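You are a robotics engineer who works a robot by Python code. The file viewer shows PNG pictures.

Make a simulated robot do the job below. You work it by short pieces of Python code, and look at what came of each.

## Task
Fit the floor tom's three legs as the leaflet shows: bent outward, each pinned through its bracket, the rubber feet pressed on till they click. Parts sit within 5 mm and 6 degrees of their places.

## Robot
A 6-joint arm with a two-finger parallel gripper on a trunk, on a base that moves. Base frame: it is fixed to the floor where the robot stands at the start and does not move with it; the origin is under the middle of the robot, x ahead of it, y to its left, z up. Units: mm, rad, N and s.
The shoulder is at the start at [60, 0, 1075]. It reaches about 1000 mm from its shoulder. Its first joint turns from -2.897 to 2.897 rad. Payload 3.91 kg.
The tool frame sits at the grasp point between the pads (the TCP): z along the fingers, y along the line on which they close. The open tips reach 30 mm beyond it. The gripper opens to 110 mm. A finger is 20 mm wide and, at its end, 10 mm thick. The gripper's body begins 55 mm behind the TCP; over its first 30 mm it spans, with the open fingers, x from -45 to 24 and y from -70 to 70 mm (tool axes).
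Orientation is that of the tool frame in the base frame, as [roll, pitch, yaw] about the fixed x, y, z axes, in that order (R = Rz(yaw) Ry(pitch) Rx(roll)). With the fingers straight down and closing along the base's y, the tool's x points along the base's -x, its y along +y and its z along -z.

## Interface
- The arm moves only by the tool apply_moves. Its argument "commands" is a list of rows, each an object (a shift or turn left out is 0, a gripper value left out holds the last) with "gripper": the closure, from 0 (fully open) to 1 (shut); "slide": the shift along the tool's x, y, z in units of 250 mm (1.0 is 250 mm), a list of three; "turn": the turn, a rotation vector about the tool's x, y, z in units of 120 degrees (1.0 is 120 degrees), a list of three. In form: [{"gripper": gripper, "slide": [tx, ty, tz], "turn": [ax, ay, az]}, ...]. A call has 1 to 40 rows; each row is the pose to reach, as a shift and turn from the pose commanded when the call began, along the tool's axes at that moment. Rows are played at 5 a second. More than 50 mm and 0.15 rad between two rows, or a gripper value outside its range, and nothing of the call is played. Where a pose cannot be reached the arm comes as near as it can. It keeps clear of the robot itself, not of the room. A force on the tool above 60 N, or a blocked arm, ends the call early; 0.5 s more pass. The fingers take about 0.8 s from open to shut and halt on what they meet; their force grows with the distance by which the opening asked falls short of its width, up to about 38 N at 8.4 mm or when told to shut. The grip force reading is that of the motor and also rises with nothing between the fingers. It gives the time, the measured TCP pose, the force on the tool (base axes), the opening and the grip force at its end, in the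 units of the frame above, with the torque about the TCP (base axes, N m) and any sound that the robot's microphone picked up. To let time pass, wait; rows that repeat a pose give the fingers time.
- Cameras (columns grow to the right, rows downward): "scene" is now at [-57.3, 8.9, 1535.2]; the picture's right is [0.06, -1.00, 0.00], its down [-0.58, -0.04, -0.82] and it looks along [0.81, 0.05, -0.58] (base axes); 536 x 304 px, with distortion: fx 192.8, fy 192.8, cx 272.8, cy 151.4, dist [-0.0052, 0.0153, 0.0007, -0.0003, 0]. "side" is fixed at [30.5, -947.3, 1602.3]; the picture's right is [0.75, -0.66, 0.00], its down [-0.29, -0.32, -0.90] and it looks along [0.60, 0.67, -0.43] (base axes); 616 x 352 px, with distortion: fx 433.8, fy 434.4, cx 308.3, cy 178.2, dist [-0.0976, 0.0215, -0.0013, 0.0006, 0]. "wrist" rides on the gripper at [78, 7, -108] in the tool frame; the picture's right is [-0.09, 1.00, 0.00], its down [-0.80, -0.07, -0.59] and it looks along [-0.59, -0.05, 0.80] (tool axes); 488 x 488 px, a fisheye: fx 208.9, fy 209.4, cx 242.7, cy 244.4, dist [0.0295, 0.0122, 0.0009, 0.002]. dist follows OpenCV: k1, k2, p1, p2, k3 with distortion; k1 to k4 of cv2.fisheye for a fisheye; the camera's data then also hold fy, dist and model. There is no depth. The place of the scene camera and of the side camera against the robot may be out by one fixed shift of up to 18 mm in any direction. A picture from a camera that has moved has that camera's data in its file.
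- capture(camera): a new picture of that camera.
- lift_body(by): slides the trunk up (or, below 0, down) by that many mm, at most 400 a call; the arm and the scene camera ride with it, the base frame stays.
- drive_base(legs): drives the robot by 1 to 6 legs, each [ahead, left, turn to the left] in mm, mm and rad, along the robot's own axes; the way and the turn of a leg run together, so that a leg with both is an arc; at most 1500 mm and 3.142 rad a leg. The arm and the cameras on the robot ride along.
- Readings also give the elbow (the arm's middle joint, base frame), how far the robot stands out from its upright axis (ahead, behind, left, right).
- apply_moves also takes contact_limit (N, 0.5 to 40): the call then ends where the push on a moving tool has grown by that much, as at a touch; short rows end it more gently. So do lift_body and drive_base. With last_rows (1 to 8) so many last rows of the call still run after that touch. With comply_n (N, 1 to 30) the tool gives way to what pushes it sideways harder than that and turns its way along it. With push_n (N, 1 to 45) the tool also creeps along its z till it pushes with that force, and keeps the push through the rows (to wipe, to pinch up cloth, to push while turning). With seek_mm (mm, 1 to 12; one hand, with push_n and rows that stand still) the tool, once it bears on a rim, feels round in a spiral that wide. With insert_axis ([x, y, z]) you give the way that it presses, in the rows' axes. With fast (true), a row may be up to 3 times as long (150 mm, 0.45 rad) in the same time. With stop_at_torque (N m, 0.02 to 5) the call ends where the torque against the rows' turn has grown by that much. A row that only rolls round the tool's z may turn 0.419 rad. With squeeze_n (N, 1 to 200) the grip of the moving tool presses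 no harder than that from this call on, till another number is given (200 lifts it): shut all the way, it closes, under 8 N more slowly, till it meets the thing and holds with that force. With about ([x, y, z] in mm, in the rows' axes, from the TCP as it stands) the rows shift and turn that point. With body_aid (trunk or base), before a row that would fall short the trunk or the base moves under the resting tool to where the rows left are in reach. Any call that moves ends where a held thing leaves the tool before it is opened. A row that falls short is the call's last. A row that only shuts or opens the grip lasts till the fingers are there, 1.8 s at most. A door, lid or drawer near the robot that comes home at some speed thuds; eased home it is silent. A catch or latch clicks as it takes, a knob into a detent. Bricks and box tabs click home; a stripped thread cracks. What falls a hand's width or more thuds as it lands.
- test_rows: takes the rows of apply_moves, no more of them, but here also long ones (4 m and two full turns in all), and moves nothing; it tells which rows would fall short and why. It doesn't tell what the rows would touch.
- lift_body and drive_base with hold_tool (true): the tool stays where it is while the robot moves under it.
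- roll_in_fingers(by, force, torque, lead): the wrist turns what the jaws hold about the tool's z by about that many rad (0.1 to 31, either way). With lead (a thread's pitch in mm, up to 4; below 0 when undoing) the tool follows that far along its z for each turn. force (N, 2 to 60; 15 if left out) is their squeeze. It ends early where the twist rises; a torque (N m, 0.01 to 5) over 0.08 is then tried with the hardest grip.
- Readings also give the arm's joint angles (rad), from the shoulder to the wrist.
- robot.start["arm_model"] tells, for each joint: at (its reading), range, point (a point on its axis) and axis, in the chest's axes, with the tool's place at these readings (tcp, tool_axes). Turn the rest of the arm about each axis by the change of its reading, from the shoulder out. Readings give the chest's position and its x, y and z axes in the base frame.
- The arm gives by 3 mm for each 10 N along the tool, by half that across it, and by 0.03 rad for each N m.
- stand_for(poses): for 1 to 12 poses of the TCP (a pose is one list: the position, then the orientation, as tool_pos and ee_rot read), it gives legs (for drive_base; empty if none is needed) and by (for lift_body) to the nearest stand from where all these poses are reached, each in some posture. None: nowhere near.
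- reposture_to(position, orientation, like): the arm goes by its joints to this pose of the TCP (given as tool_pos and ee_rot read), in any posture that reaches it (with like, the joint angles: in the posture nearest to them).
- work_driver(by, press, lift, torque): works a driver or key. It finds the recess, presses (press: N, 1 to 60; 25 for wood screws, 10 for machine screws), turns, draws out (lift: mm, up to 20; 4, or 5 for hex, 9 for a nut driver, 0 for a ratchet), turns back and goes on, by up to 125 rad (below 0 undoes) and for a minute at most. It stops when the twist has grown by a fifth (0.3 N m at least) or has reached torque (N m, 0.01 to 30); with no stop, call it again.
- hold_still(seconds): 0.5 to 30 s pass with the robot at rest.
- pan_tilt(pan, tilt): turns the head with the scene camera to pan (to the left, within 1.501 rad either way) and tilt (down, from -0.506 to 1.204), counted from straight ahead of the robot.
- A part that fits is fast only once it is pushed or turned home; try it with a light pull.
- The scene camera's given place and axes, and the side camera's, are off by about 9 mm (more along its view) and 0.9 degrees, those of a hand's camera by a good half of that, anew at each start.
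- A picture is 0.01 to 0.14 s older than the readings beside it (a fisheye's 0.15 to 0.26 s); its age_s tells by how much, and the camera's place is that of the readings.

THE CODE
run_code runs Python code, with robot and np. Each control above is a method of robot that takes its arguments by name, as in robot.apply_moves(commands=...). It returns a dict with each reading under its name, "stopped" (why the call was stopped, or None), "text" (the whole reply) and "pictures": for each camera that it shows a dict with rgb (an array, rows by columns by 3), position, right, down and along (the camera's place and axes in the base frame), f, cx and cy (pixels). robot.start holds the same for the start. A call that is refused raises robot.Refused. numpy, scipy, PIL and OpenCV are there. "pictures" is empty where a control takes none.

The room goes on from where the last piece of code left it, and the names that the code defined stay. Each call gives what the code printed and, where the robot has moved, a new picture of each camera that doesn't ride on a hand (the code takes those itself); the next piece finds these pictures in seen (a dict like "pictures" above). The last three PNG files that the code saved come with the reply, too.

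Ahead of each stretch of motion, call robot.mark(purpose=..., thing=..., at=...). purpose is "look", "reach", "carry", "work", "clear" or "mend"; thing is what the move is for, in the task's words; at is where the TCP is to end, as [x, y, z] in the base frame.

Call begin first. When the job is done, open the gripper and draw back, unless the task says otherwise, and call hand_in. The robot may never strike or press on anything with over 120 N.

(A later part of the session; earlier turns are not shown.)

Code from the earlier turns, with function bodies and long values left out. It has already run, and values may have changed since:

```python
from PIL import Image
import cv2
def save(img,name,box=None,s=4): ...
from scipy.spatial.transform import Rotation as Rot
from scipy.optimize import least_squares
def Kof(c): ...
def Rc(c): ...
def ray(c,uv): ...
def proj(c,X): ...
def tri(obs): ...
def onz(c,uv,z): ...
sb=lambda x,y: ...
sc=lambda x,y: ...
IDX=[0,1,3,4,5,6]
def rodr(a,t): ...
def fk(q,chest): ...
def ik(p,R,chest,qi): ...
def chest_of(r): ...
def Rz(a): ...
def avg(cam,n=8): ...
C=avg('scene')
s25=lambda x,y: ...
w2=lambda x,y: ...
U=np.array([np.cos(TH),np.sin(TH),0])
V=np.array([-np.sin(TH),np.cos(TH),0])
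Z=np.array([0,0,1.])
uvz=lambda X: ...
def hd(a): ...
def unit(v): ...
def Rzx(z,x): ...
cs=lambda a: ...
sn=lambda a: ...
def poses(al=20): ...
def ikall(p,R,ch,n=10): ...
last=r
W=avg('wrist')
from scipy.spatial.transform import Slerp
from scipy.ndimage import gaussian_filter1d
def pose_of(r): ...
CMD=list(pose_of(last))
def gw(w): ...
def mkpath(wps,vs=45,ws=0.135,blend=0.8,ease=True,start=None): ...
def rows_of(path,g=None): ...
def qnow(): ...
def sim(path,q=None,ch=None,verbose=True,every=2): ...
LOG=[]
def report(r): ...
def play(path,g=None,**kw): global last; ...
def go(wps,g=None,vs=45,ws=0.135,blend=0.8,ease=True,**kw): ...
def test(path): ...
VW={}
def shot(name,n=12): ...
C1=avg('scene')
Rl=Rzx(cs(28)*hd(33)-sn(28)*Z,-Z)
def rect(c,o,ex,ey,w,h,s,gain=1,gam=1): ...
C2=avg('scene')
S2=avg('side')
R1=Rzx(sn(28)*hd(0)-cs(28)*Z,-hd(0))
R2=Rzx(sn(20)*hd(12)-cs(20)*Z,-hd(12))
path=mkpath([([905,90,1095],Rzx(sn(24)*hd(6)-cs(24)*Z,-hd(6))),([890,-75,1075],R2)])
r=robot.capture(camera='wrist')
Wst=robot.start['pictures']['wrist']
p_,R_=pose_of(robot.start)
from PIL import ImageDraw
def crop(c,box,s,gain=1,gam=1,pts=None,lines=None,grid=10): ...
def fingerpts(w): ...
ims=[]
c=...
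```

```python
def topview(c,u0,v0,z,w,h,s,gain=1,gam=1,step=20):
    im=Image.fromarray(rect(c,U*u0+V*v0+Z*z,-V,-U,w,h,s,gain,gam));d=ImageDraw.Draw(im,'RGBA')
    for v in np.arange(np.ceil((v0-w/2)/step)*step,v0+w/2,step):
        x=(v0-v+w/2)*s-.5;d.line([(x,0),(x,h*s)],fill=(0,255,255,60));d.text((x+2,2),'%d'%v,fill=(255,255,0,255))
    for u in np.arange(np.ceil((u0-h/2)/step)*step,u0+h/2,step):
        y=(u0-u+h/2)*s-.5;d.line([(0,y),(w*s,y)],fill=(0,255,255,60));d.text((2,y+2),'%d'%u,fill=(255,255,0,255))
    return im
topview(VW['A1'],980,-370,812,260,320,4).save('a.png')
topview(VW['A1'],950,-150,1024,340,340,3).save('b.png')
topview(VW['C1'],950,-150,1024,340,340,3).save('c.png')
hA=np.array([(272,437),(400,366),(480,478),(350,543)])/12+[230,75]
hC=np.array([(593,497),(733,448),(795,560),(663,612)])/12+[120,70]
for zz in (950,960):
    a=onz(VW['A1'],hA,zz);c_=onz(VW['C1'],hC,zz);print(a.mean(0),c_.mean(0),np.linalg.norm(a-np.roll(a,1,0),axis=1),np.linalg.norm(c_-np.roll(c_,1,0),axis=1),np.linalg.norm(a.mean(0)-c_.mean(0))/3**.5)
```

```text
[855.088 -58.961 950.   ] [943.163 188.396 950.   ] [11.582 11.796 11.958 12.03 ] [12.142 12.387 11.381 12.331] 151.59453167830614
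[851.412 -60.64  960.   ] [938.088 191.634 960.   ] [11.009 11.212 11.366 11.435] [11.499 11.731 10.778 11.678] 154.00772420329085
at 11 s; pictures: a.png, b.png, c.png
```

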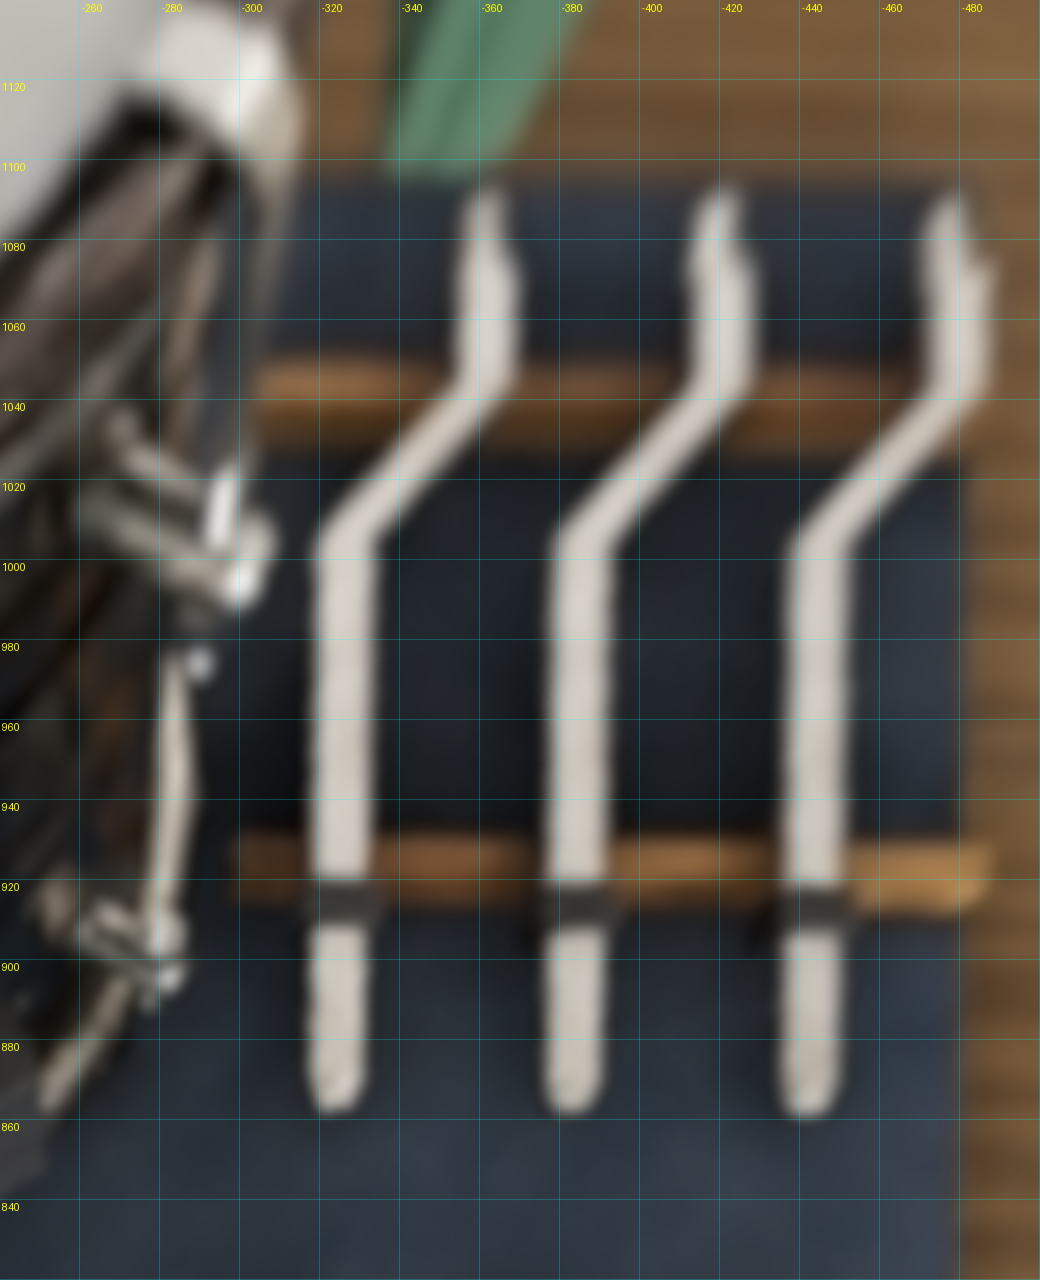

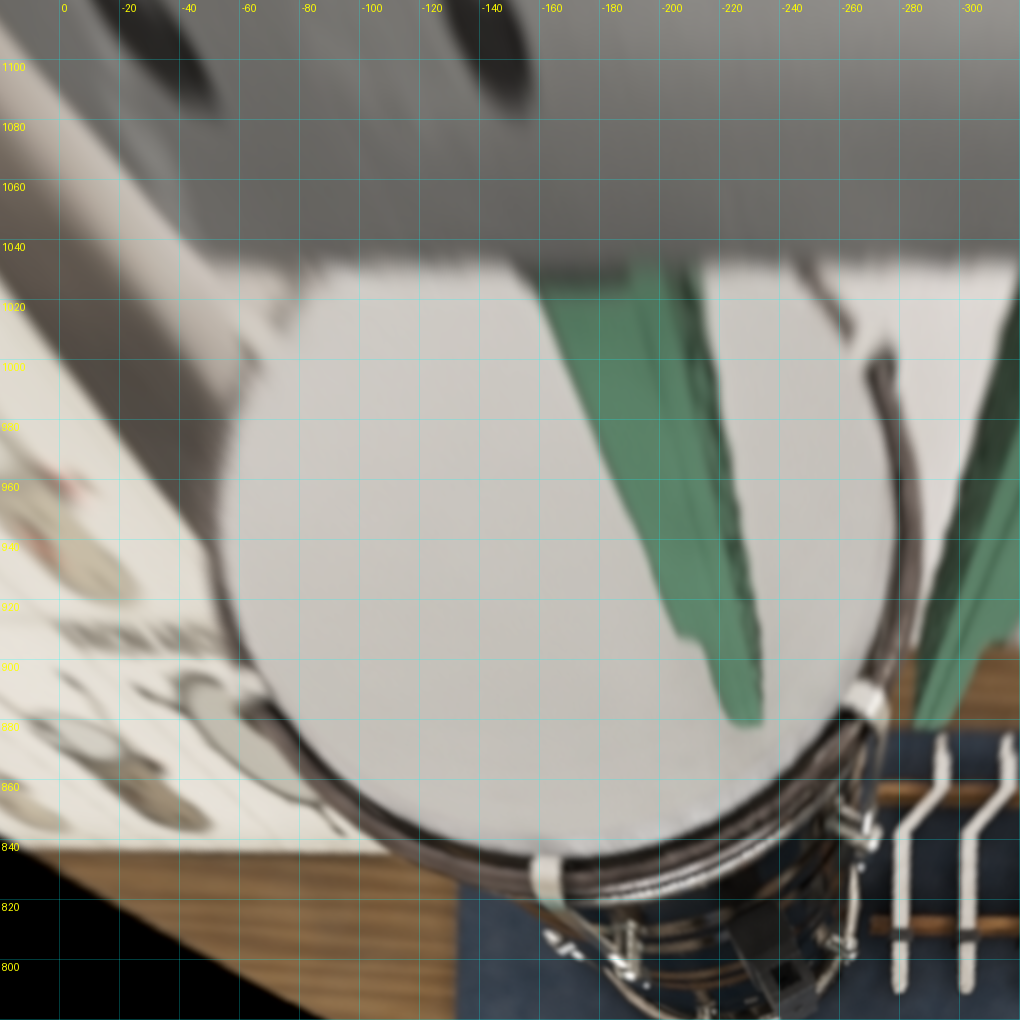

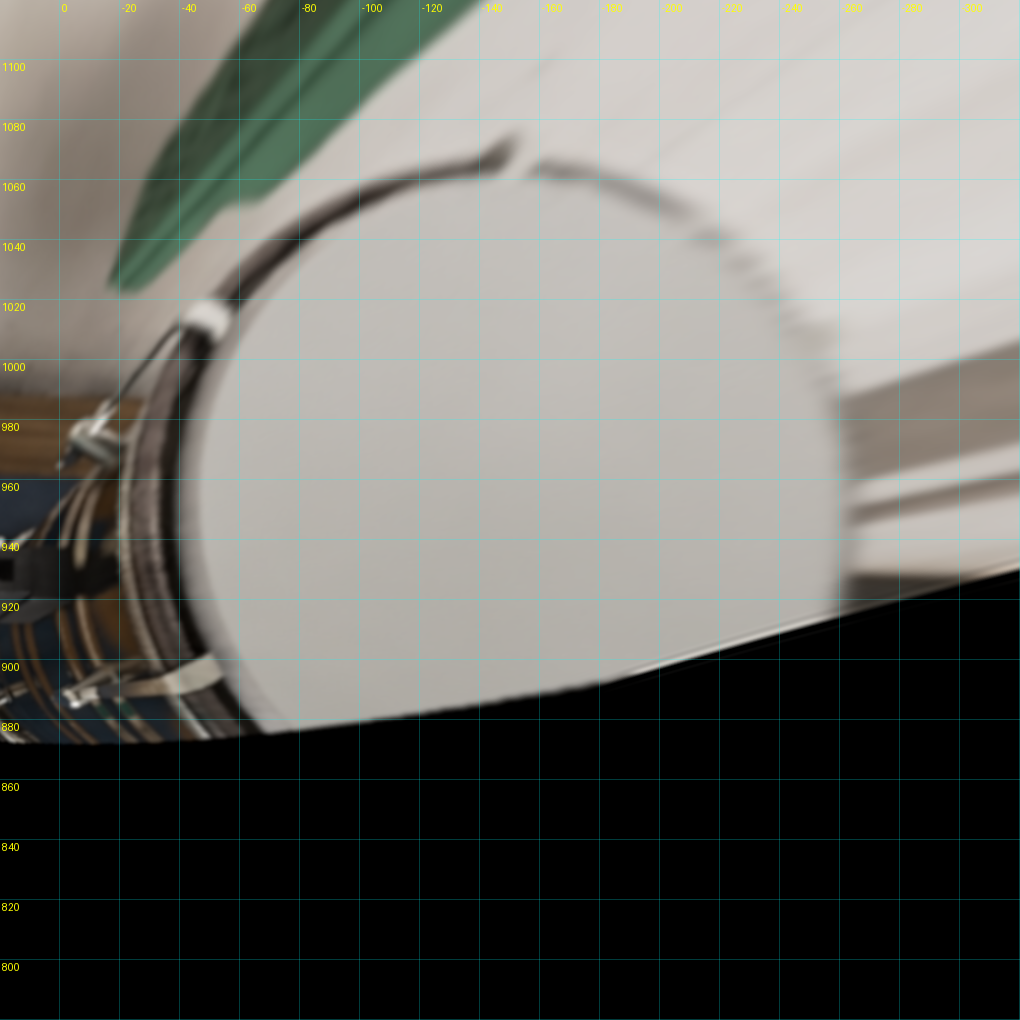

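```python
HE_t=np.array([78.2,6.8,-108.0]);HE_R=Rot.from_matrix([R_.T@Rc(Wst)]+[c['tR'].T@Rc(c) for c in VW.values()]).mean().as_matrix()
def shot(name,n=12):
    avg('wrist',2)
    c=avg('wrist',n);c['tp'],c['tR']=pose_of(last);c['w']=last['grip_width'];c['cmd']=(CMD[0].copy(),CMD[1].copy());VW[name]=c;return c
VW['A1']['cmd']=(np.array([890,-75,1075.]),R2);VW['C1']['cmd']=(np.array([965,245,1080.]),R1);VW['leaf']['cmd']=(np.array([885,490,1090.]),Rl)
def tool_from_cam(c):
    R=Rc(c)@HE_R.T;return c['position']-R@HE_t,R
for n in('leaf','C1','A1'):
    c=VW[n];p,R=tool_from_cam(c);print(n,p-c['cmd'][0],c['tp']-c['cmd'][0],np.degrees(Rot.from_matrix(R@c['cmd'][1].T).as_rotvec()))
T=lambda u,v,z:U*u+V*v+Z*z
Rt=lambda a:Rzx(sn(a)*U-cs(a)*Z,-U)
robot.mark(purpose='reach',thing='leg on the rack',at=[float(x) for x in T(1000,-405,930)])
r=go([(T(915,-385,1050),Rt(18)),(T(1000,-405,930),Rt(14))],g=gw(32))
c=shot('L1');save(c['rgb'][::-1,::-1],'a.png',None,2.5)
topview(c,980,-385,812,240,280,4).save('b.png')
```

```text
leaf [-0.461 -0.495 -0.294] [ 0.5  0.5 -0.4] [-0.104  0.209 -0.178]
C1 [ 2.14  -2.251  0.03 ] [ 3.3 -2.9  0.4] [ 0.3   -0.005 -0.124]
A1 [ 0.383 -1.508  2.613] [ 2.  -0.3  2.2] [ 0.076 -0.121 -0.007]
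t 13.4 pos [1064.5 -189.9  931.7] dp [ 2.148 -1.662  1.7  ] drot(deg) [ 0.03  0.03 -0.15]
  F [0.2, 0.3, -0.7] T [0.0, 0.0, 0.02] w 32.0 gf 0.0 q [0.108, 1.094, 0.0, 0.867, 0.031, 0.935, -0.117] chest [282.0, -218.4, 1074.5] STOP: None
  >> joints allow a turn about the tool's z of: [3.142, -2.793]
at 13 s; pictures: scene, side, a.png, b.png
```

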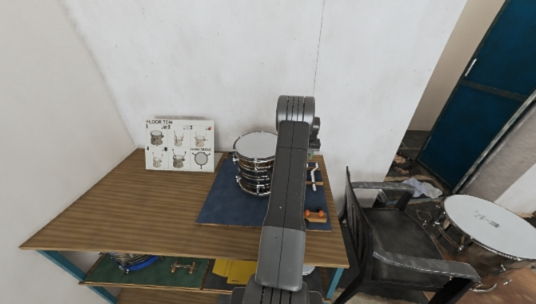

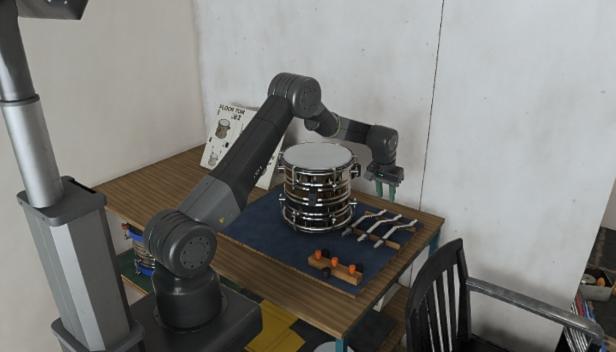

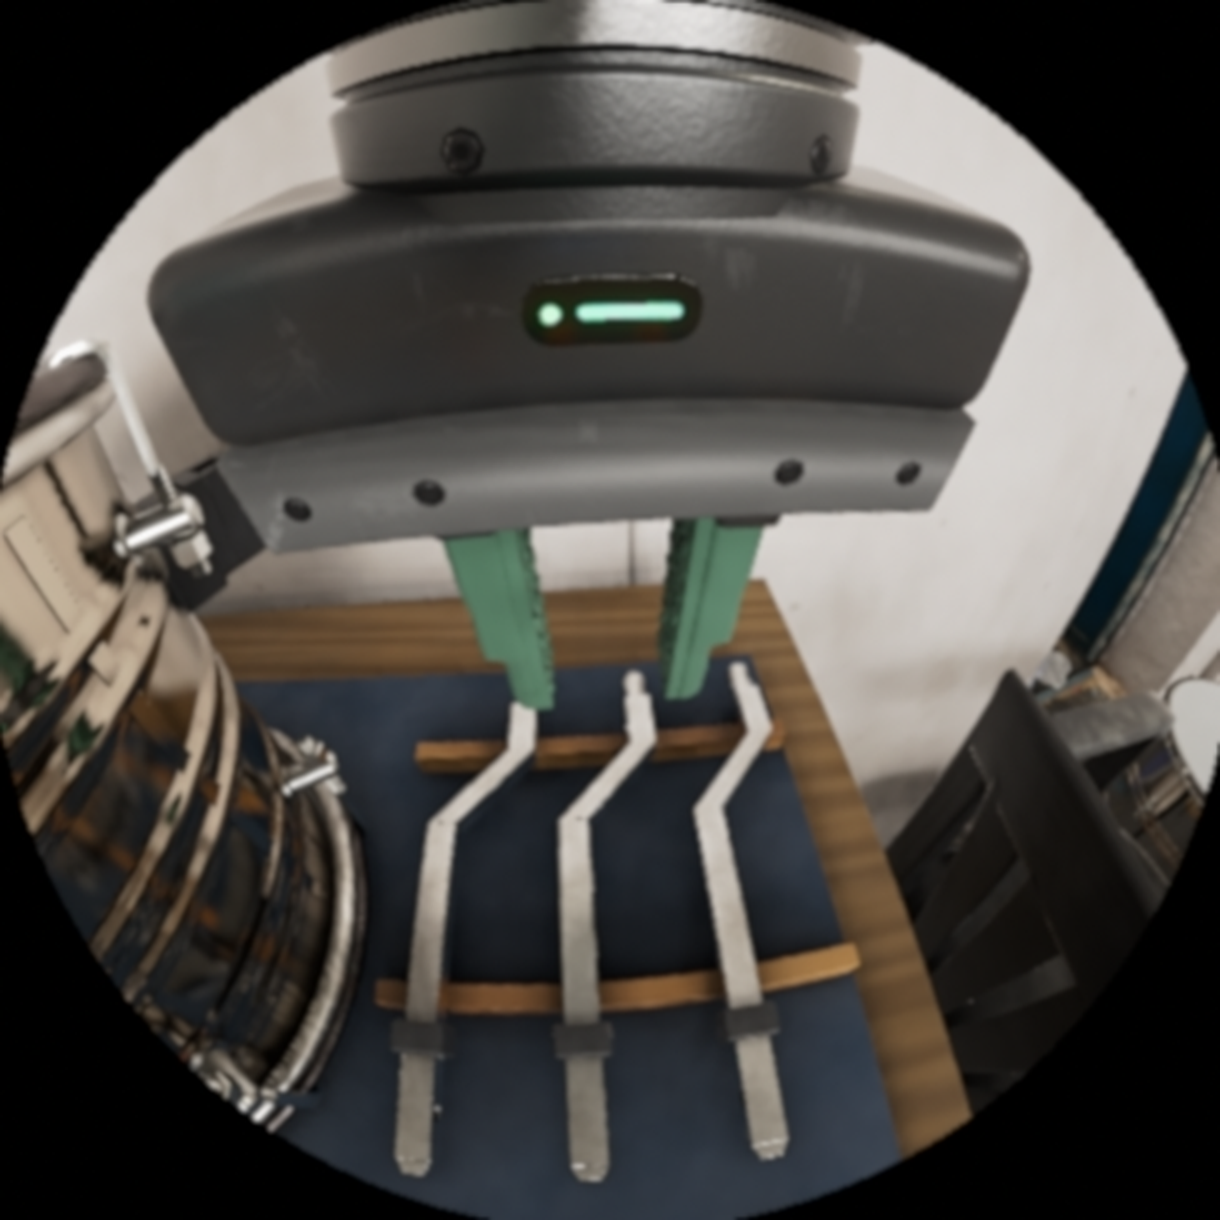

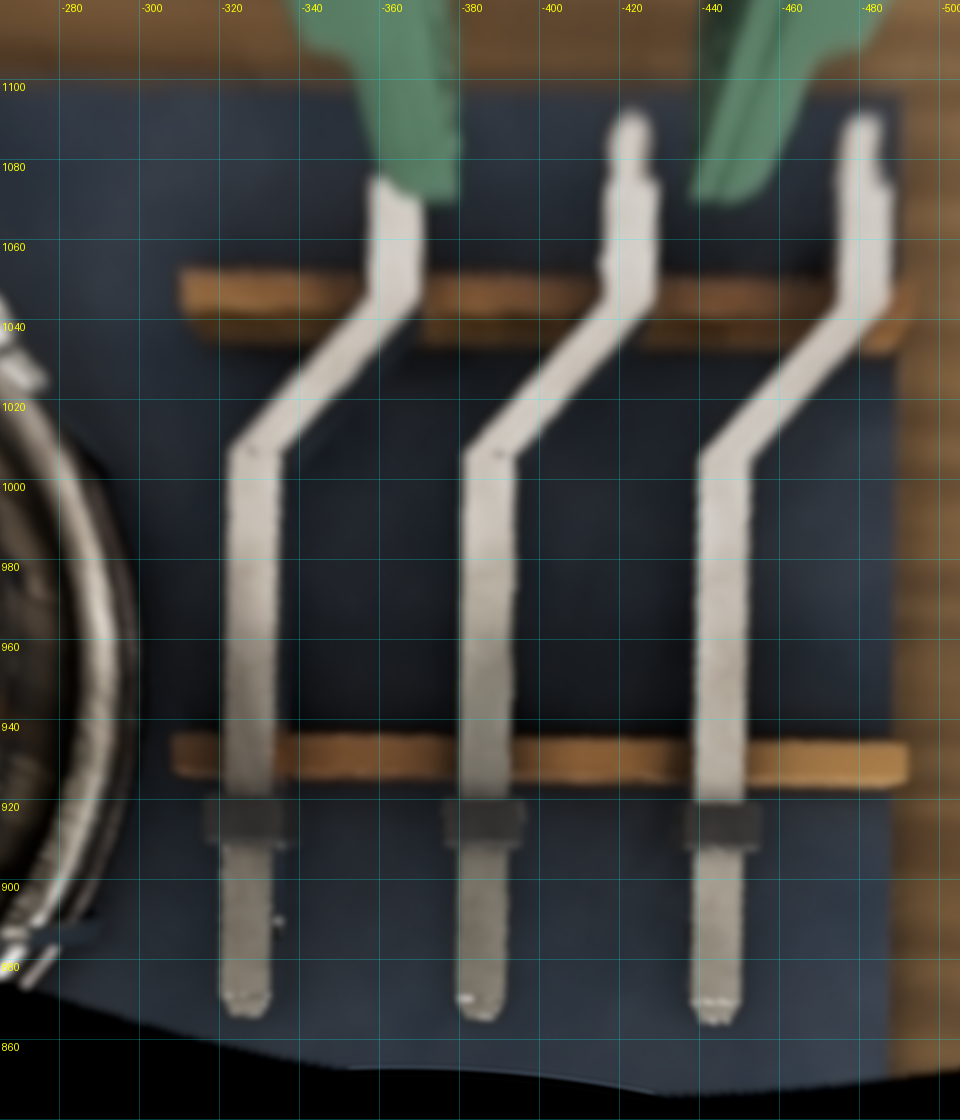

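```python
fl25=lambda x,y:(487-(x/2.5-.3),487-(y/2.5-.3))
fl2=lambda x,y:(487-(x/2-.25),487-(y/2-.25))
VW['S']=S2;VW['s0']=C;VW['s1']=C1;VW['s2']=C2
Lp={'pinicon':[('leaf',fl2(772,628)),('C1',fl25(355,676)),('A1',fl25(172,549))],
'3':[('leaf',fl2(623,638)),('C1',fl25(192,695))],
'2':[('leaf',fl2(452,643)),('C1',fl25(43,718))],
'fl':[('leaf',fl2(632,860)),('C1',fl25(260,932))],
'fr':[('leaf',fl2(796,849)),('C1',fl25(410,918))],
'f5':[('leaf',fl2(455,818)),('C1',fl25(107,912))]}
XX=[]
for n,o in Lp.items():
    X,e=tri([(VW[a],b) for a,b in o]);print(n,uvz(X),e);XX.append(X)
XX=np.array(XX);Lo=XX.mean(0);Ln=np.linalg.svd(XX-Lo)[2][2];Ln*=-np.sign(Ln@U);print(uvz(Ln))
Lx=unit(np.cross(Z,Ln));Ly=np.cross(Lx,Ln)
Lo2=Lo-40*Lx+30*Ly
ims=[rect(VW[n],Lo2,Lx,Ly,480,380,1.5) for n in('leaf','C1','A1','S')]
Image.fromarray(np.vstack([np.hstack(ims[:2]),np.hstack(ims[2:])])).save('a.png')
ims=[np.array(topview(VW[n],900,-170,780,800,560,1.0,gain=1.5,step=100)) for n in('w0','C1','A1','L1','S','s2')]
Image.fromarray(np.vstack([np.hstack(ims[:2]),np.hstack(ims[2:4]),np.hstack(ims[4:])])).save('b.png')
```

```text
pinicon [1144.26   150.332  992.578] [0.8, 1.5, 1.0]
3 [1151.094  260.49   994.61 ] [0.6, 0.6]
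2 [1155.748  397.925  992.763] [0.7, 0.7]
fl [1074.906  254.486  859.825] [0.0, 0.0]
fr [1071.463  150.816  861.973] [0.2, 0.2]
f5 [1086.274  377.958  874.122] [0.4, 0.4]
[-0.87   0.035  0.492]
at 13 s; pictures: a.png, b.png
```

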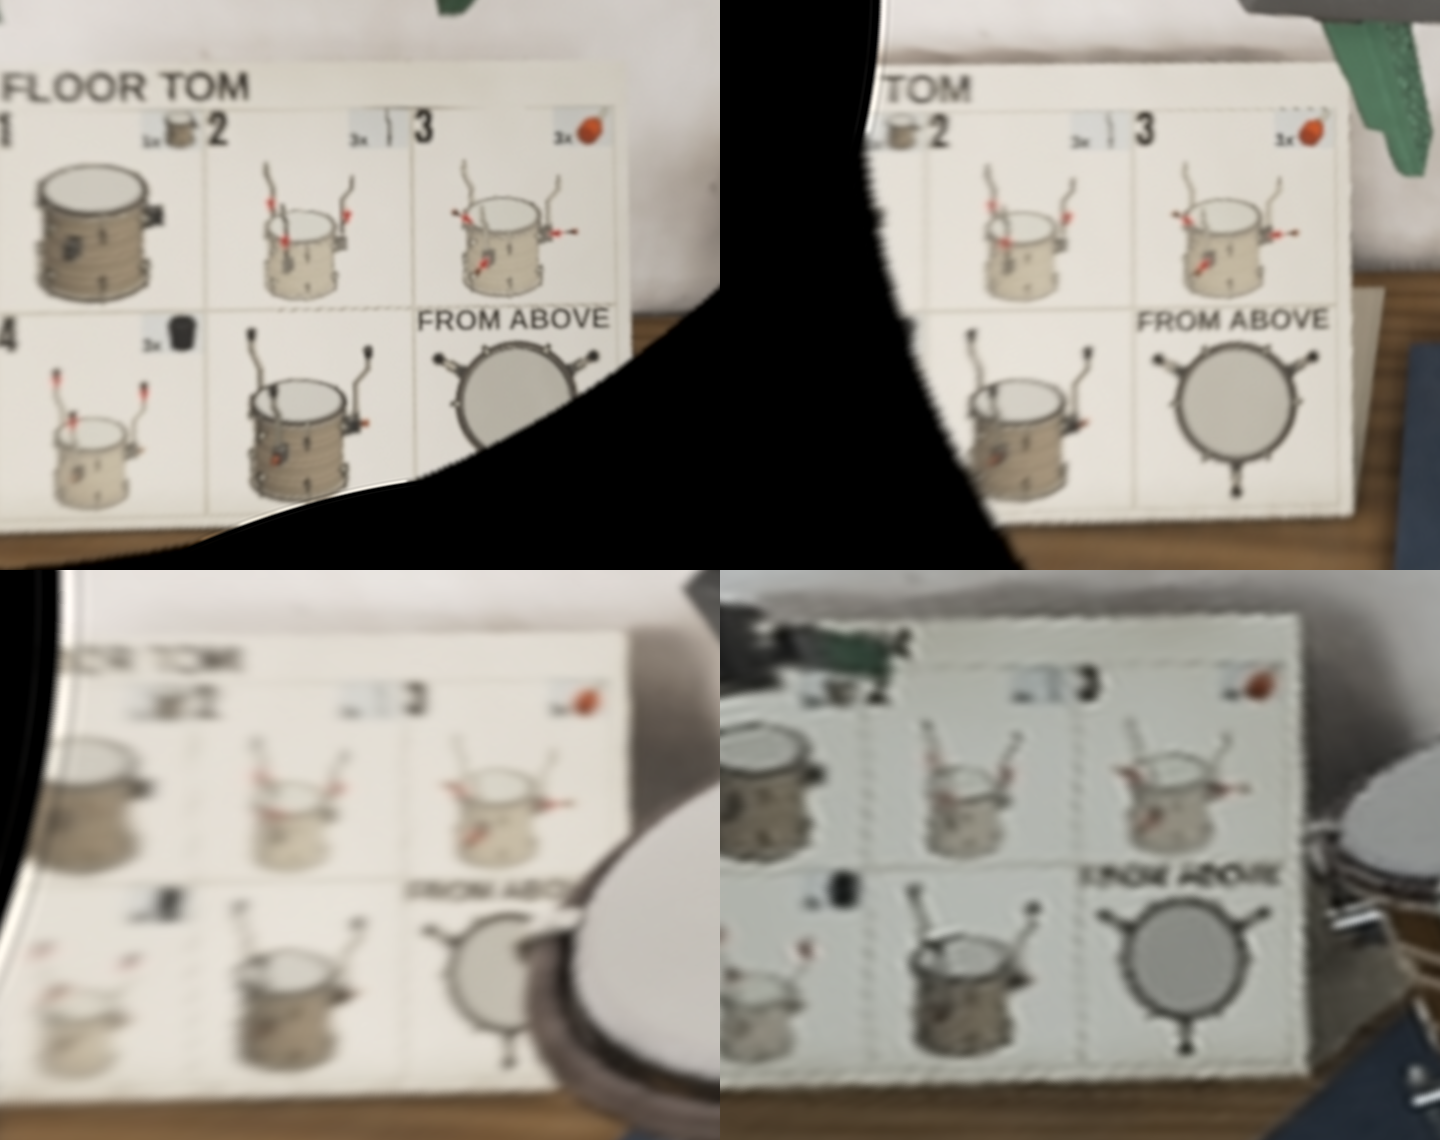

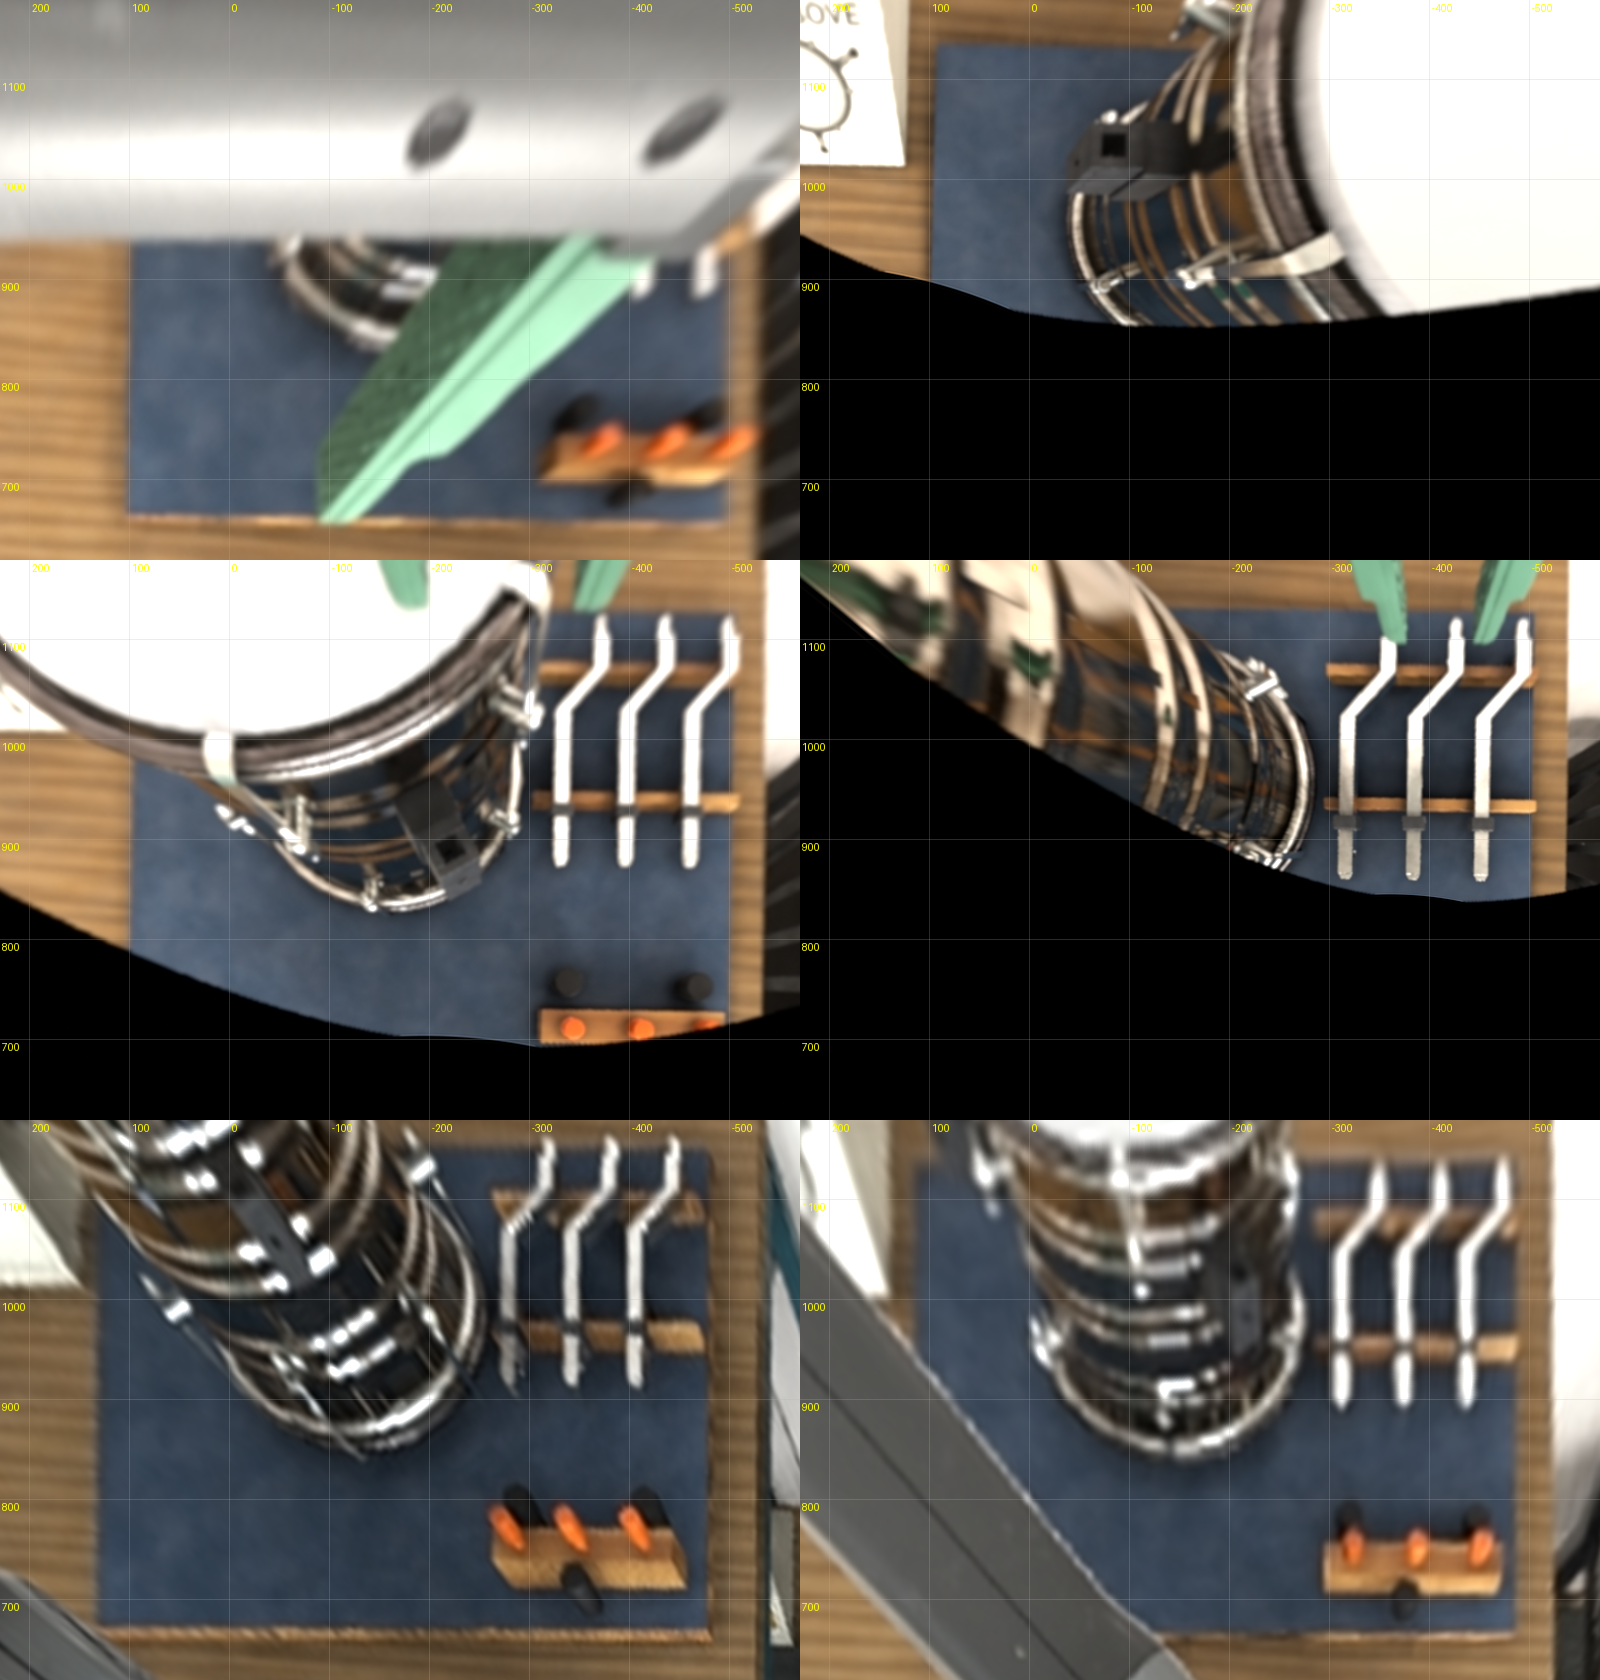

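```python
import copy
PAR={'he':np.zeros(6),'mat':np.array([780,-0.6,660,1130,-490,110.]),
 'drum':np.array([962,42,-139.3,152,950.]),'brk':np.array([12.6,13,13,44,22.]), # hole size, outer face offset, half width, height, pin hole depth
 'legz':np.array([808.,-0.6]),'tip':np.array([10,30,-10,0.])}
PRI={'he':(np.zeros(6),np.array([3,3,4,.5,.5,.5])),'tip':(np.array([10,30,-10,0.]),np.array([.7,.7,1.0,.4]))}
OBS=[];EDG=[];CON=[]
def basepose(n):
    c=VW[n]
    if 'base' not in c:
        p,R=tool_from_cam(c);c['base']=((p+c['tp'])/2,Rot.from_matrix([R,c['tR']]).mean().as_matrix())
    return c['base']
rv=lambda d:cv2.Rodrigues(np.radians(np.array(d,float)))[0]
def toolof(n,Pm=None):
    Pm=Pm or PAR;p,R=basepose(n);d=Pm.get('v_'+n,np.zeros(6));return p+d[:3],rv(d[3:])@R
def camtool(Pm=None):
    Pm=Pm or PAR;return HE_t+HE_R@Pm['he'][:3],HE_R@rv(Pm['he'][3:])
def mkcam(src,pos,M):
    c=dict(src);c['position']=pos;c['right'],c['down'],c['along']=M.T;return c
def cam(n,Pm=None):
    t,M=camtool(Pm)
    if n=='tool': return mkcam(Wst,t,M)
    p,R=toolof(n,Pm);return mkcam(VW[n],p+R@t,R@M)
def tcam(n): return mkcam(VW[n],*camtool())
def addview(n,sp=.5,sr=.07):
    PAR['v_'+n]=np.zeros(6);PRI['v_'+n]=(np.zeros(6),np.array([sp]*3+[sr]*3))
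def addpt(name,obs,sig=.4):
    PAR['p_'+name]=tri([(cam(a),b) for a,b in obs])[0]
    for a,b in obs: OBS.append((a,(lambda Pm,k='p_'+name:Pm[k]),np.array(b,float),sig,name))
def solve(show=(),fixed=(),only=None):
    keys=[k for k in PAR if k not in fixed and (only is None or k in only)];sz=np.cumsum([0]+[len(PAR[k]) for k in keys])
    def un(x):
        Pm=dict(PAR);Pm.update({k:x[sz[i]:sz[i+1]] for i,k in enumerate(keys)});return Pm
    byv={}
    for o in OBS: byv.setdefault(o[0],[]).append(o)
    def f(x,det=False):
        Pm=un(x);cc={n:cam(n,Pm) for n in set(byv)|set(e[0] for e in EDG)};res=[];D=[]
        for n,os in byv.items():
            e=proj(cc[n],np.array([o[1](Pm) for o in os]))-np.array([o[2] for o in os]);res.append((e/np.array([o[3] for o in os])[:,None]).ravel())
            if det: D+=[(n,o[4],np.round(ee,1)) for o,ee in zip(os,e) if np.abs(ee).max()>2*o[3]]
        for n,fn,rc,sig,name in EDG:
            c=cc[n];a,b=fn(Pm);nn=unit(np.cross(a-c['position'],b-c['position']))
            e=rc@np.array([c['right']@nn,c['down']@nn,c['along']@nn])*209;res.append(e/sig)
            if det and np.abs(e).mean()>0.5: D.append((n,name,round(e.mean(),2),round(e.std(),2)))
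        for k,(m,s) in PRI.items(): res.append((Pm[k]-m)/s)
        for fn in CON: res.append(np.atleast_1d(fn(Pm)))
        return D if det else np.concatenate(res)
    r=least_squares(f,np.concatenate([PAR[k] for k in keys]),loss='soft_l1',f_scale=1.5,max_nfev=25,diff_step=None)
    PAR.update(un(r.x));sd=np.sqrt(np.diag(np.linalg.pinv(r.jac.T@r.jac)))
    print('rms',np.sqrt((r.fun**2).mean()),len(r.fun),'outliers',f(r.x,True))
    for i,k in enumerate(keys):
        if k in show: print(k,PAR[k].round(2),'+-',sd[sz[i]:sz[i+1]].round(2))
def camrays(n,px): return ray(mkcam(VW[n] if n!='tool' else Wst,np.zeros(3),np.eye(3)),np.array(px).reshape(-1,2))
def findedge(c,a,b,n=10,rad=3,chan=None,sign=0,minc=0):
    im=(c['fl']/255)**2.2; im=(im@np.array(chan if chan is not None else [1/3]*3)).astype(np.float32);out=[]
    for t in (np.arange(n)+.5)/n:
        X=a+(b-a)*t;p=proj(c,X);d=unit(proj(c,X+unit(b-a))-p);nn=np.array([-d[1],d[0]])
        s=np.arange(-rad-1,rad+1.01,.1);G=p+s[:,None,None]*nn+np.arange(-1.5,1.6,.5)[None,:,None]*d
        pr=gaussian_filter1d(cv2.remap(im,G[...,0].astype(np.float32),G[...,1].astype(np.float32),cv2.INTER_CUBIC).mean(1),5,order=1)[10:-10]
        g=np.abs(pr) if sign==0 else pr*sign;i=g.argmax()
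        if 0<i<len(g)-1 and g[i]>minc: out.append(p+s[10+i]*nn)
    return np.array(out)
def addedge(n,fn,name,t0=0,t1=1,sig=.6,N=8,**kw):
    a,b=fn(PAR);px=findedge(cam(n),a+(b-a)*t0,a+(b-a)*t1,N,**kw)
    if len(px): EDG.append((n,fn,camrays(n,px),sig,name))
    return px
for n in('w0','leaf','C1','A1','L1'):addview(n)
def matp(Pm,u,v): m=Pm['mat'];return Rz(np.radians(m[1]))@T(u,v,m[0])
def matedge(k):
    def fn(Pm):
        m=Pm['mat']
        return (matp(Pm,m[k],m[4]),matp(Pm,m[k],m[5])) if k<4 else (matp(Pm,m[2],m[k]),matp(Pm,m[3],m[k]))
    return fn
for n,k,t0,t1 in[('w0',2,.72,.98),('w0',2,.05,.55),('w0',5,.03,.55),('C1',5,.55,.97),('C1',3,.65,.98),('A1',5,.35,.65),('A1',4,.18,.55),('L1',4,.42,.55),('L1',4,.63,.82),('L1',3,.3,.58)]:
    addedge(n,matedge(k),'mat%d'%k,t0,t1,chan=[1,0,-.5],rad=4,sig=.9)
# leaflet patches
def match(ref,oth,X,ex,ey,half,s=2,sr=8,bl=0):
    g=lambda n,h:rect(cam(n),X,ex,ey,2*h,2*h,s).astype(np.float32).mean(2)
    a=g(ref,half+sr);b=g(oth,half+sr)
    if bl:a=cv2.GaussianBlur(a,(0,0),bl*s)
    k=int(sr*s);m=cv2.matchTemplate(b,a[k:-k,k:-k],cv2.TM_CCOEFF_NORMED);j,i=np.unravel_index(m.argmax(),m.shape)
    if not(0<i<2*k and 0<j<2*k):return None,0
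    sp=lambda l,c,r:.5*(l-r)/(l-2*c+r)
    return proj(cam(oth),X+ex*(i+sp(*m[j,i-1:i+2])-k)/s+ey*(j+sp(*m[j-1:j+2,i])-k)/s),m.max()
for i,(x,y,h,vs_) in enumerate([(585,130,18,'C1 A1'),(420,128,18,'C1 A1'),(215,130,14,'C1'),(215,87,18,'C1'),(300,250,40,'C1 A1'),(510,245,42,'C1 A1'),(445,345,22,'C1 A1'),(560,325,14,'C1'),(310,415,36,'C1 A1'),(182,333,18,'A1'),(100,450,45,'A1'),(368,352,12,'C1'),(252,335,12,'C1')]):
    X=Lo2+Lx*(x/1.5-240)+Ly*(y/1.5-190);o=[('leaf',proj(cam('leaf'),X))]
    for n in vs_.split():
        px,q=match('leaf',n,X,Lx,Ly,h,bl=2 if n=='A1' else 0)
        if q>.75:o.append((n,px))
    if len(o)>1:addpt('lf%d'%i,o,.3)
# legs on rack
for i,v in enumerate((-326.8,-386,-445)):
    for nm,u,dv,h in(('col',914-.7*i,0,18),('bend',1006-.7*i,-5,18)):
        X=T(u,v+dv,812);px,q=match('L1','A1',X,-V,-U,h,bl=1.5)
        addpt(nm+str(i),[('L1',proj(cam('L1'),X)),('A1',px)],.5)
def brk(Pm,k,dr,dt,dz):
    d=Pm['drum'];a=d[2]+120*k;return np.array([d[0],d[1],d[4]+dz])+hd(a)*(d[3]+dr)+hd(a+90)*dt
def addbrk(n,k,px,kind,sig=.4):
    if kind=='hole': cand=[(lambda Pm,a=a,b=b:brk(Pm,k,a*Pm['brk'][0]/2,b*Pm['brk'][0]/2,0)) for a in(-1,1) for b in(-1,1)]
    if kind=='corner': cand=[(lambda Pm,a=a,b=b:brk(Pm,k,Pm['brk'][1],b*Pm['brk'][2],-a*Pm['brk'][3])) for a in(0,1) for b in(-1,1)]
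    if kind=='pin': cand=[lambda Pm:brk(Pm,k,Pm['brk'][1],0,-Pm['brk'][4])]
    for p in np.array(px).reshape(-1,2):
        fn=min(cand,key=lambda f:np.linalg.norm(proj(cam(n),f(PAR))-p));OBS.append((n,fn,p,sig,kind+str(k)))
addbrk('A1',0,hA,'hole');addbrk('C1',2,hC,'hole')
addbrk('A1',0,np.array([(283,258)])/12+[230,75],'pin');addbrk('C1',2,np.array([(860,347)])/12+[120,70],'pin')
addbrk('A1',0,np.array([(150,262),(372,122),(440,275),(185,425)])/12+[230,75],'corner',.7)
addbrk('C1',2,np.array([(838,145),(938,360),(765,365)])/12+[120,70],'corner',.7)
for w,oy,pp in[(109.9,0,[(250,198),(286,322),(1125,133),(1113,262)]),(70.1,600,[(398,783),(428,910),(972,738),(965,872)]),(40.4,1200,[(515,1370),None,(850,1345),None])]:
    for (sg,ix),p in zip([(-1,0),(-1,2),(1,0),(1,2)],pp):
        if p: OBS.append(('tool',(lambda Pm,sg=sg,ix=ix,w=w:np.array([Pm['tip'][ix],sg*(w/2+Pm['tip'][3]),Pm['tip'][1]])),np.array([130+p[0]/6,180+(p[1]-oy)/6]),.4,'tip'))
import time;t_=time.time()
solve(show=['he','mat','drum','brk','tip','p_col0','p_col1','p_col2','p_bend0','p_bend1','p_bend2','v_L1','v_A1','v_C1'],fixed=['legz']); print(time.time()-t_)
```

```text
rms 3.4943344184244887 258 outliers [('C1', 'hole2', array([4.7, 3. ])), ('C1', 'hole2', array([1.9, 2.7])), ('C1', 'hole2', array([-3.3, -6.6])), ('C1', 'hole2', array([-1.1, -6.5])), ('C1', 'corner2', array([-4.8,  9.4])), ('C1', 'corner2', array([ 1.2, -8.9])), ('A1', 'hole0', array([ 4. , -2.3])), ('A1', 'hole0', array([-0.8, 10.8])), ('A1', 'hole0', array([-7.5,  1.4])), ('A1', 'hole0', array([ 3.3, -4. ])), ('A1', 'corner0', array([2.4, 7.3])), ('A1', 'corner0', array([1.6, 6.3])), ('A1', 'corner0', array([-4. , -6.5])), ('A1', 'corner0', array([-0.5, -6.3])), ('C1', 'mat5', np.float64(-0.61), np.float64(2.12)), ('C1', 'mat3', np.float64(0.02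), np.float64(0.68))]
he [-1.63  0.91 -0.36 -0.    0.01 -0.02] +- [0.36 0.82 0.99 0.18 0.12 0.09]
mat [ 779.2    -0.89  664.62 1137.22 -490.06  113.44] +- [1.72 0.16 2.34 2.22 2.99 2.76]
drum [ 940.39   50.09 -133.92  173.77 1045.31] +- [11.96  4.56  1.88 11.6  43.98]
brk [ 5.12  8.43  5.48 10.89  2.16] +- [2.12 3.65 2.4  6.11 2.88]
tip [10.32 29.45 -8.87  0.58] +- [0.62 0.76 0.67 0.25]
v_C1 [-0.51  0.65  0.55  0.04 -0.    0.11] +- [0.53 0.62 0.56 0.07 0.07 0.1 ]
v_A1 [ 0.22 -0.17 -0.04 -0.03 -0.01 -0.05] +- [0.46 0.46 0.46 0.06 0.07 0.07]
v_L1 [-0.03 -0.02 -0.04 -0.    0.    0.01] +- [0.47 0.45 0.48 0.07 0.07 0.07]
p_col0 [ 962.35 -129.43  807.53] +- [1.11 0.8  2.02]
p_bend0 [1055.78 -114.7   807.48] +- [1.61 1.03 2.54]
p_col1 [ 974.36 -188.91  806.71] +- [1.12 0.67 2.39]
p_bend1 [1067.81 -174.25  807.34] +- [1.99 0.76 3.23]
p_col2 [ 986.31 -248.18  807.58] +- [1.19 0.97 2.89]
p_bend2 [1079.89 -233.65  807.12] +- [2.8  1.1  4.47]
4.176562547683716
at 13 s; pictures: none, as the robot has not moved
```

```python
OBS[:]=[o for o in OBS if not o[4].startswith(('hole','corner','pin'))];EDG.clear()
PAR['drum']=np.array([970.4,39.3,-139.6,151.6,950.]);PAR['brk']=np.array([12.6,13,13,44,22.]);PAR['mat'][5]=110
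for n,k,t0,t1 in[('w0',2,.72,.98),('w0',2,.05,.55),('w0',5,.03,.55),('C1',5,.6,.97),('C1',3,.65,.98),('A1',5,.35,.65),('A1',4,.18,.55),('L1',4,.42,.55),('L1',4,.63,.82),('L1',3,.3,.58)]:
    addedge(n,matedge(k),'mat%d'%k,t0,t1,chan=[1,0,-.5],rad=5,sig=.9)
addbrk('A1',0,hA,'hole');addbrk('C1',2,hC,'hole')
addbrk('A1',0,np.array([(283,258)])/12+[230,75],'pin');addbrk('C1',2,np.array([(860,347)])/12+[120,70],'pin')
addbrk('A1',0,np.array([(150,262),(372,122),(440,275),(185,425)])/12+[230,75],'corner',.7)
addbrk('C1',2,np.array([(838,145),(938,360),(765,365)])/12+[120,70],'corner',.7)
solve(show=['he','mat','drum','brk','tip','p_col0','p_col1','p_col2','p_bend0','p_bend1','p_bend2','v_L1','v_A1','v_C1'],fixed=['legz'])
def brklines(c,k):
    b=PAR['brk'];h=b[0]/2;L=[]
    L.append([brk(PAR,k,x,y,0) for x,y in[(h,h),(h,-h),(-h,-h),(-h,h),(h,h)]])
    for z in(0,-b[3]):L.append([brk(PAR,k,x,y,z) for x,y in[(-40,b[2]),(b[1],b[2]),(b[1],-b[2]),(-40,-b[2])]])
    for y in(-1,1):L.append([brk(PAR,k,b[1],y*b[2],z) for z in(0,-b[3])])
    L.append([brk(PAR,k,b[1],2*cs(a),-b[4]+2*sn(a)) for a in range(0,361,30)])
    return [proj(c,np.array(l)) for l in L]
def showbrk(n,k,half=45,s=11,gain=2.2,lines=True,extra=[]):
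    c=cam(n);p=np.round(proj(c,brk(PAR,k,-5,0,-15))).astype(int);box=(p[0]-half,p[1]-half,p[0]+half,p[1]+half);print(n,k,'box',box[:2],'s',s)
    return crop(c,box,s,gain=gain,gam=.8,lines=(brklines(c,k) if lines else [])+extra)
showbrk('L1',1).save('a.png')
topview(cam('L1'),980,-385,807.3,200,260,5,step=10).save('b.png')
crop(VW['L1'],(160,5,350,100),7).save('c.png')
```

```text
rms 0.5410836214577387 258 outliers [('C1', 'mat5', np.float64(-0.15), np.float64(1.29)), ('C1', 'mat3', np.float64(0.35), np.float64(1.49))]
he [-1.52  0.83 -0.32  0.   -0.03 -0.  ] +- [0.35 0.81 0.98 0.18 0.11 0.08]
mat [ 779.81   -0.96  664.24 1137.27 -488.77  113.49] +- [1.68 0.16 2.3  2.19 2.9  2.78]
drum [ 972.     38.11 -139.54  150.68  948.52] +- [ 3.61  1.42  0.73  2.86 11.78]
brk [12.13 11.24 12.07 47.41 25.93] +- [0.75 0.7  0.8  3.41 2.07]
tip [10.38 29.51 -8.8   0.57] +- [0.64 0.74 0.68 0.25]
v_C1 [-0.58  0.72  0.49  0.05  0.01  0.09] +- [0.54 0.64 0.53 0.07 0.07 0.09]
v_A1 [ 0.2  -0.12 -0.03 -0.03 -0.01 -0.03] +- [0.46 0.45 0.46 0.06 0.07 0.06]
v_L1 [-0.03 -0.06 -0.01  0.    0.    0.01] +- [0.47 0.45 0.47 0.07 0.07 0.07]
p_col0 [ 962.36 -129.4   807.4 ] +- [1.11 0.8  2.02]
p_bend0 [1055.84 -114.73  807.33] +- [1.61 1.03 2.54]
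p_col1 [ 974.33 -188.89  806.59] +- [1.12 0.67 2.39]
p_bend1 [1067.83 -174.3   807.19] +- [1.99 0.76 3.23]
p_col2 [ 986.24 -248.19  807.46] +- [1.19 0.97 2.88]
p_bend2 [1079.89 -233.74  806.95] +- [2.8  1.1  4.47]
L1 1 box (np.int64(356), np.int64(235)) s 11
at 13 s; pictures: a.png, b.png, c.png
```

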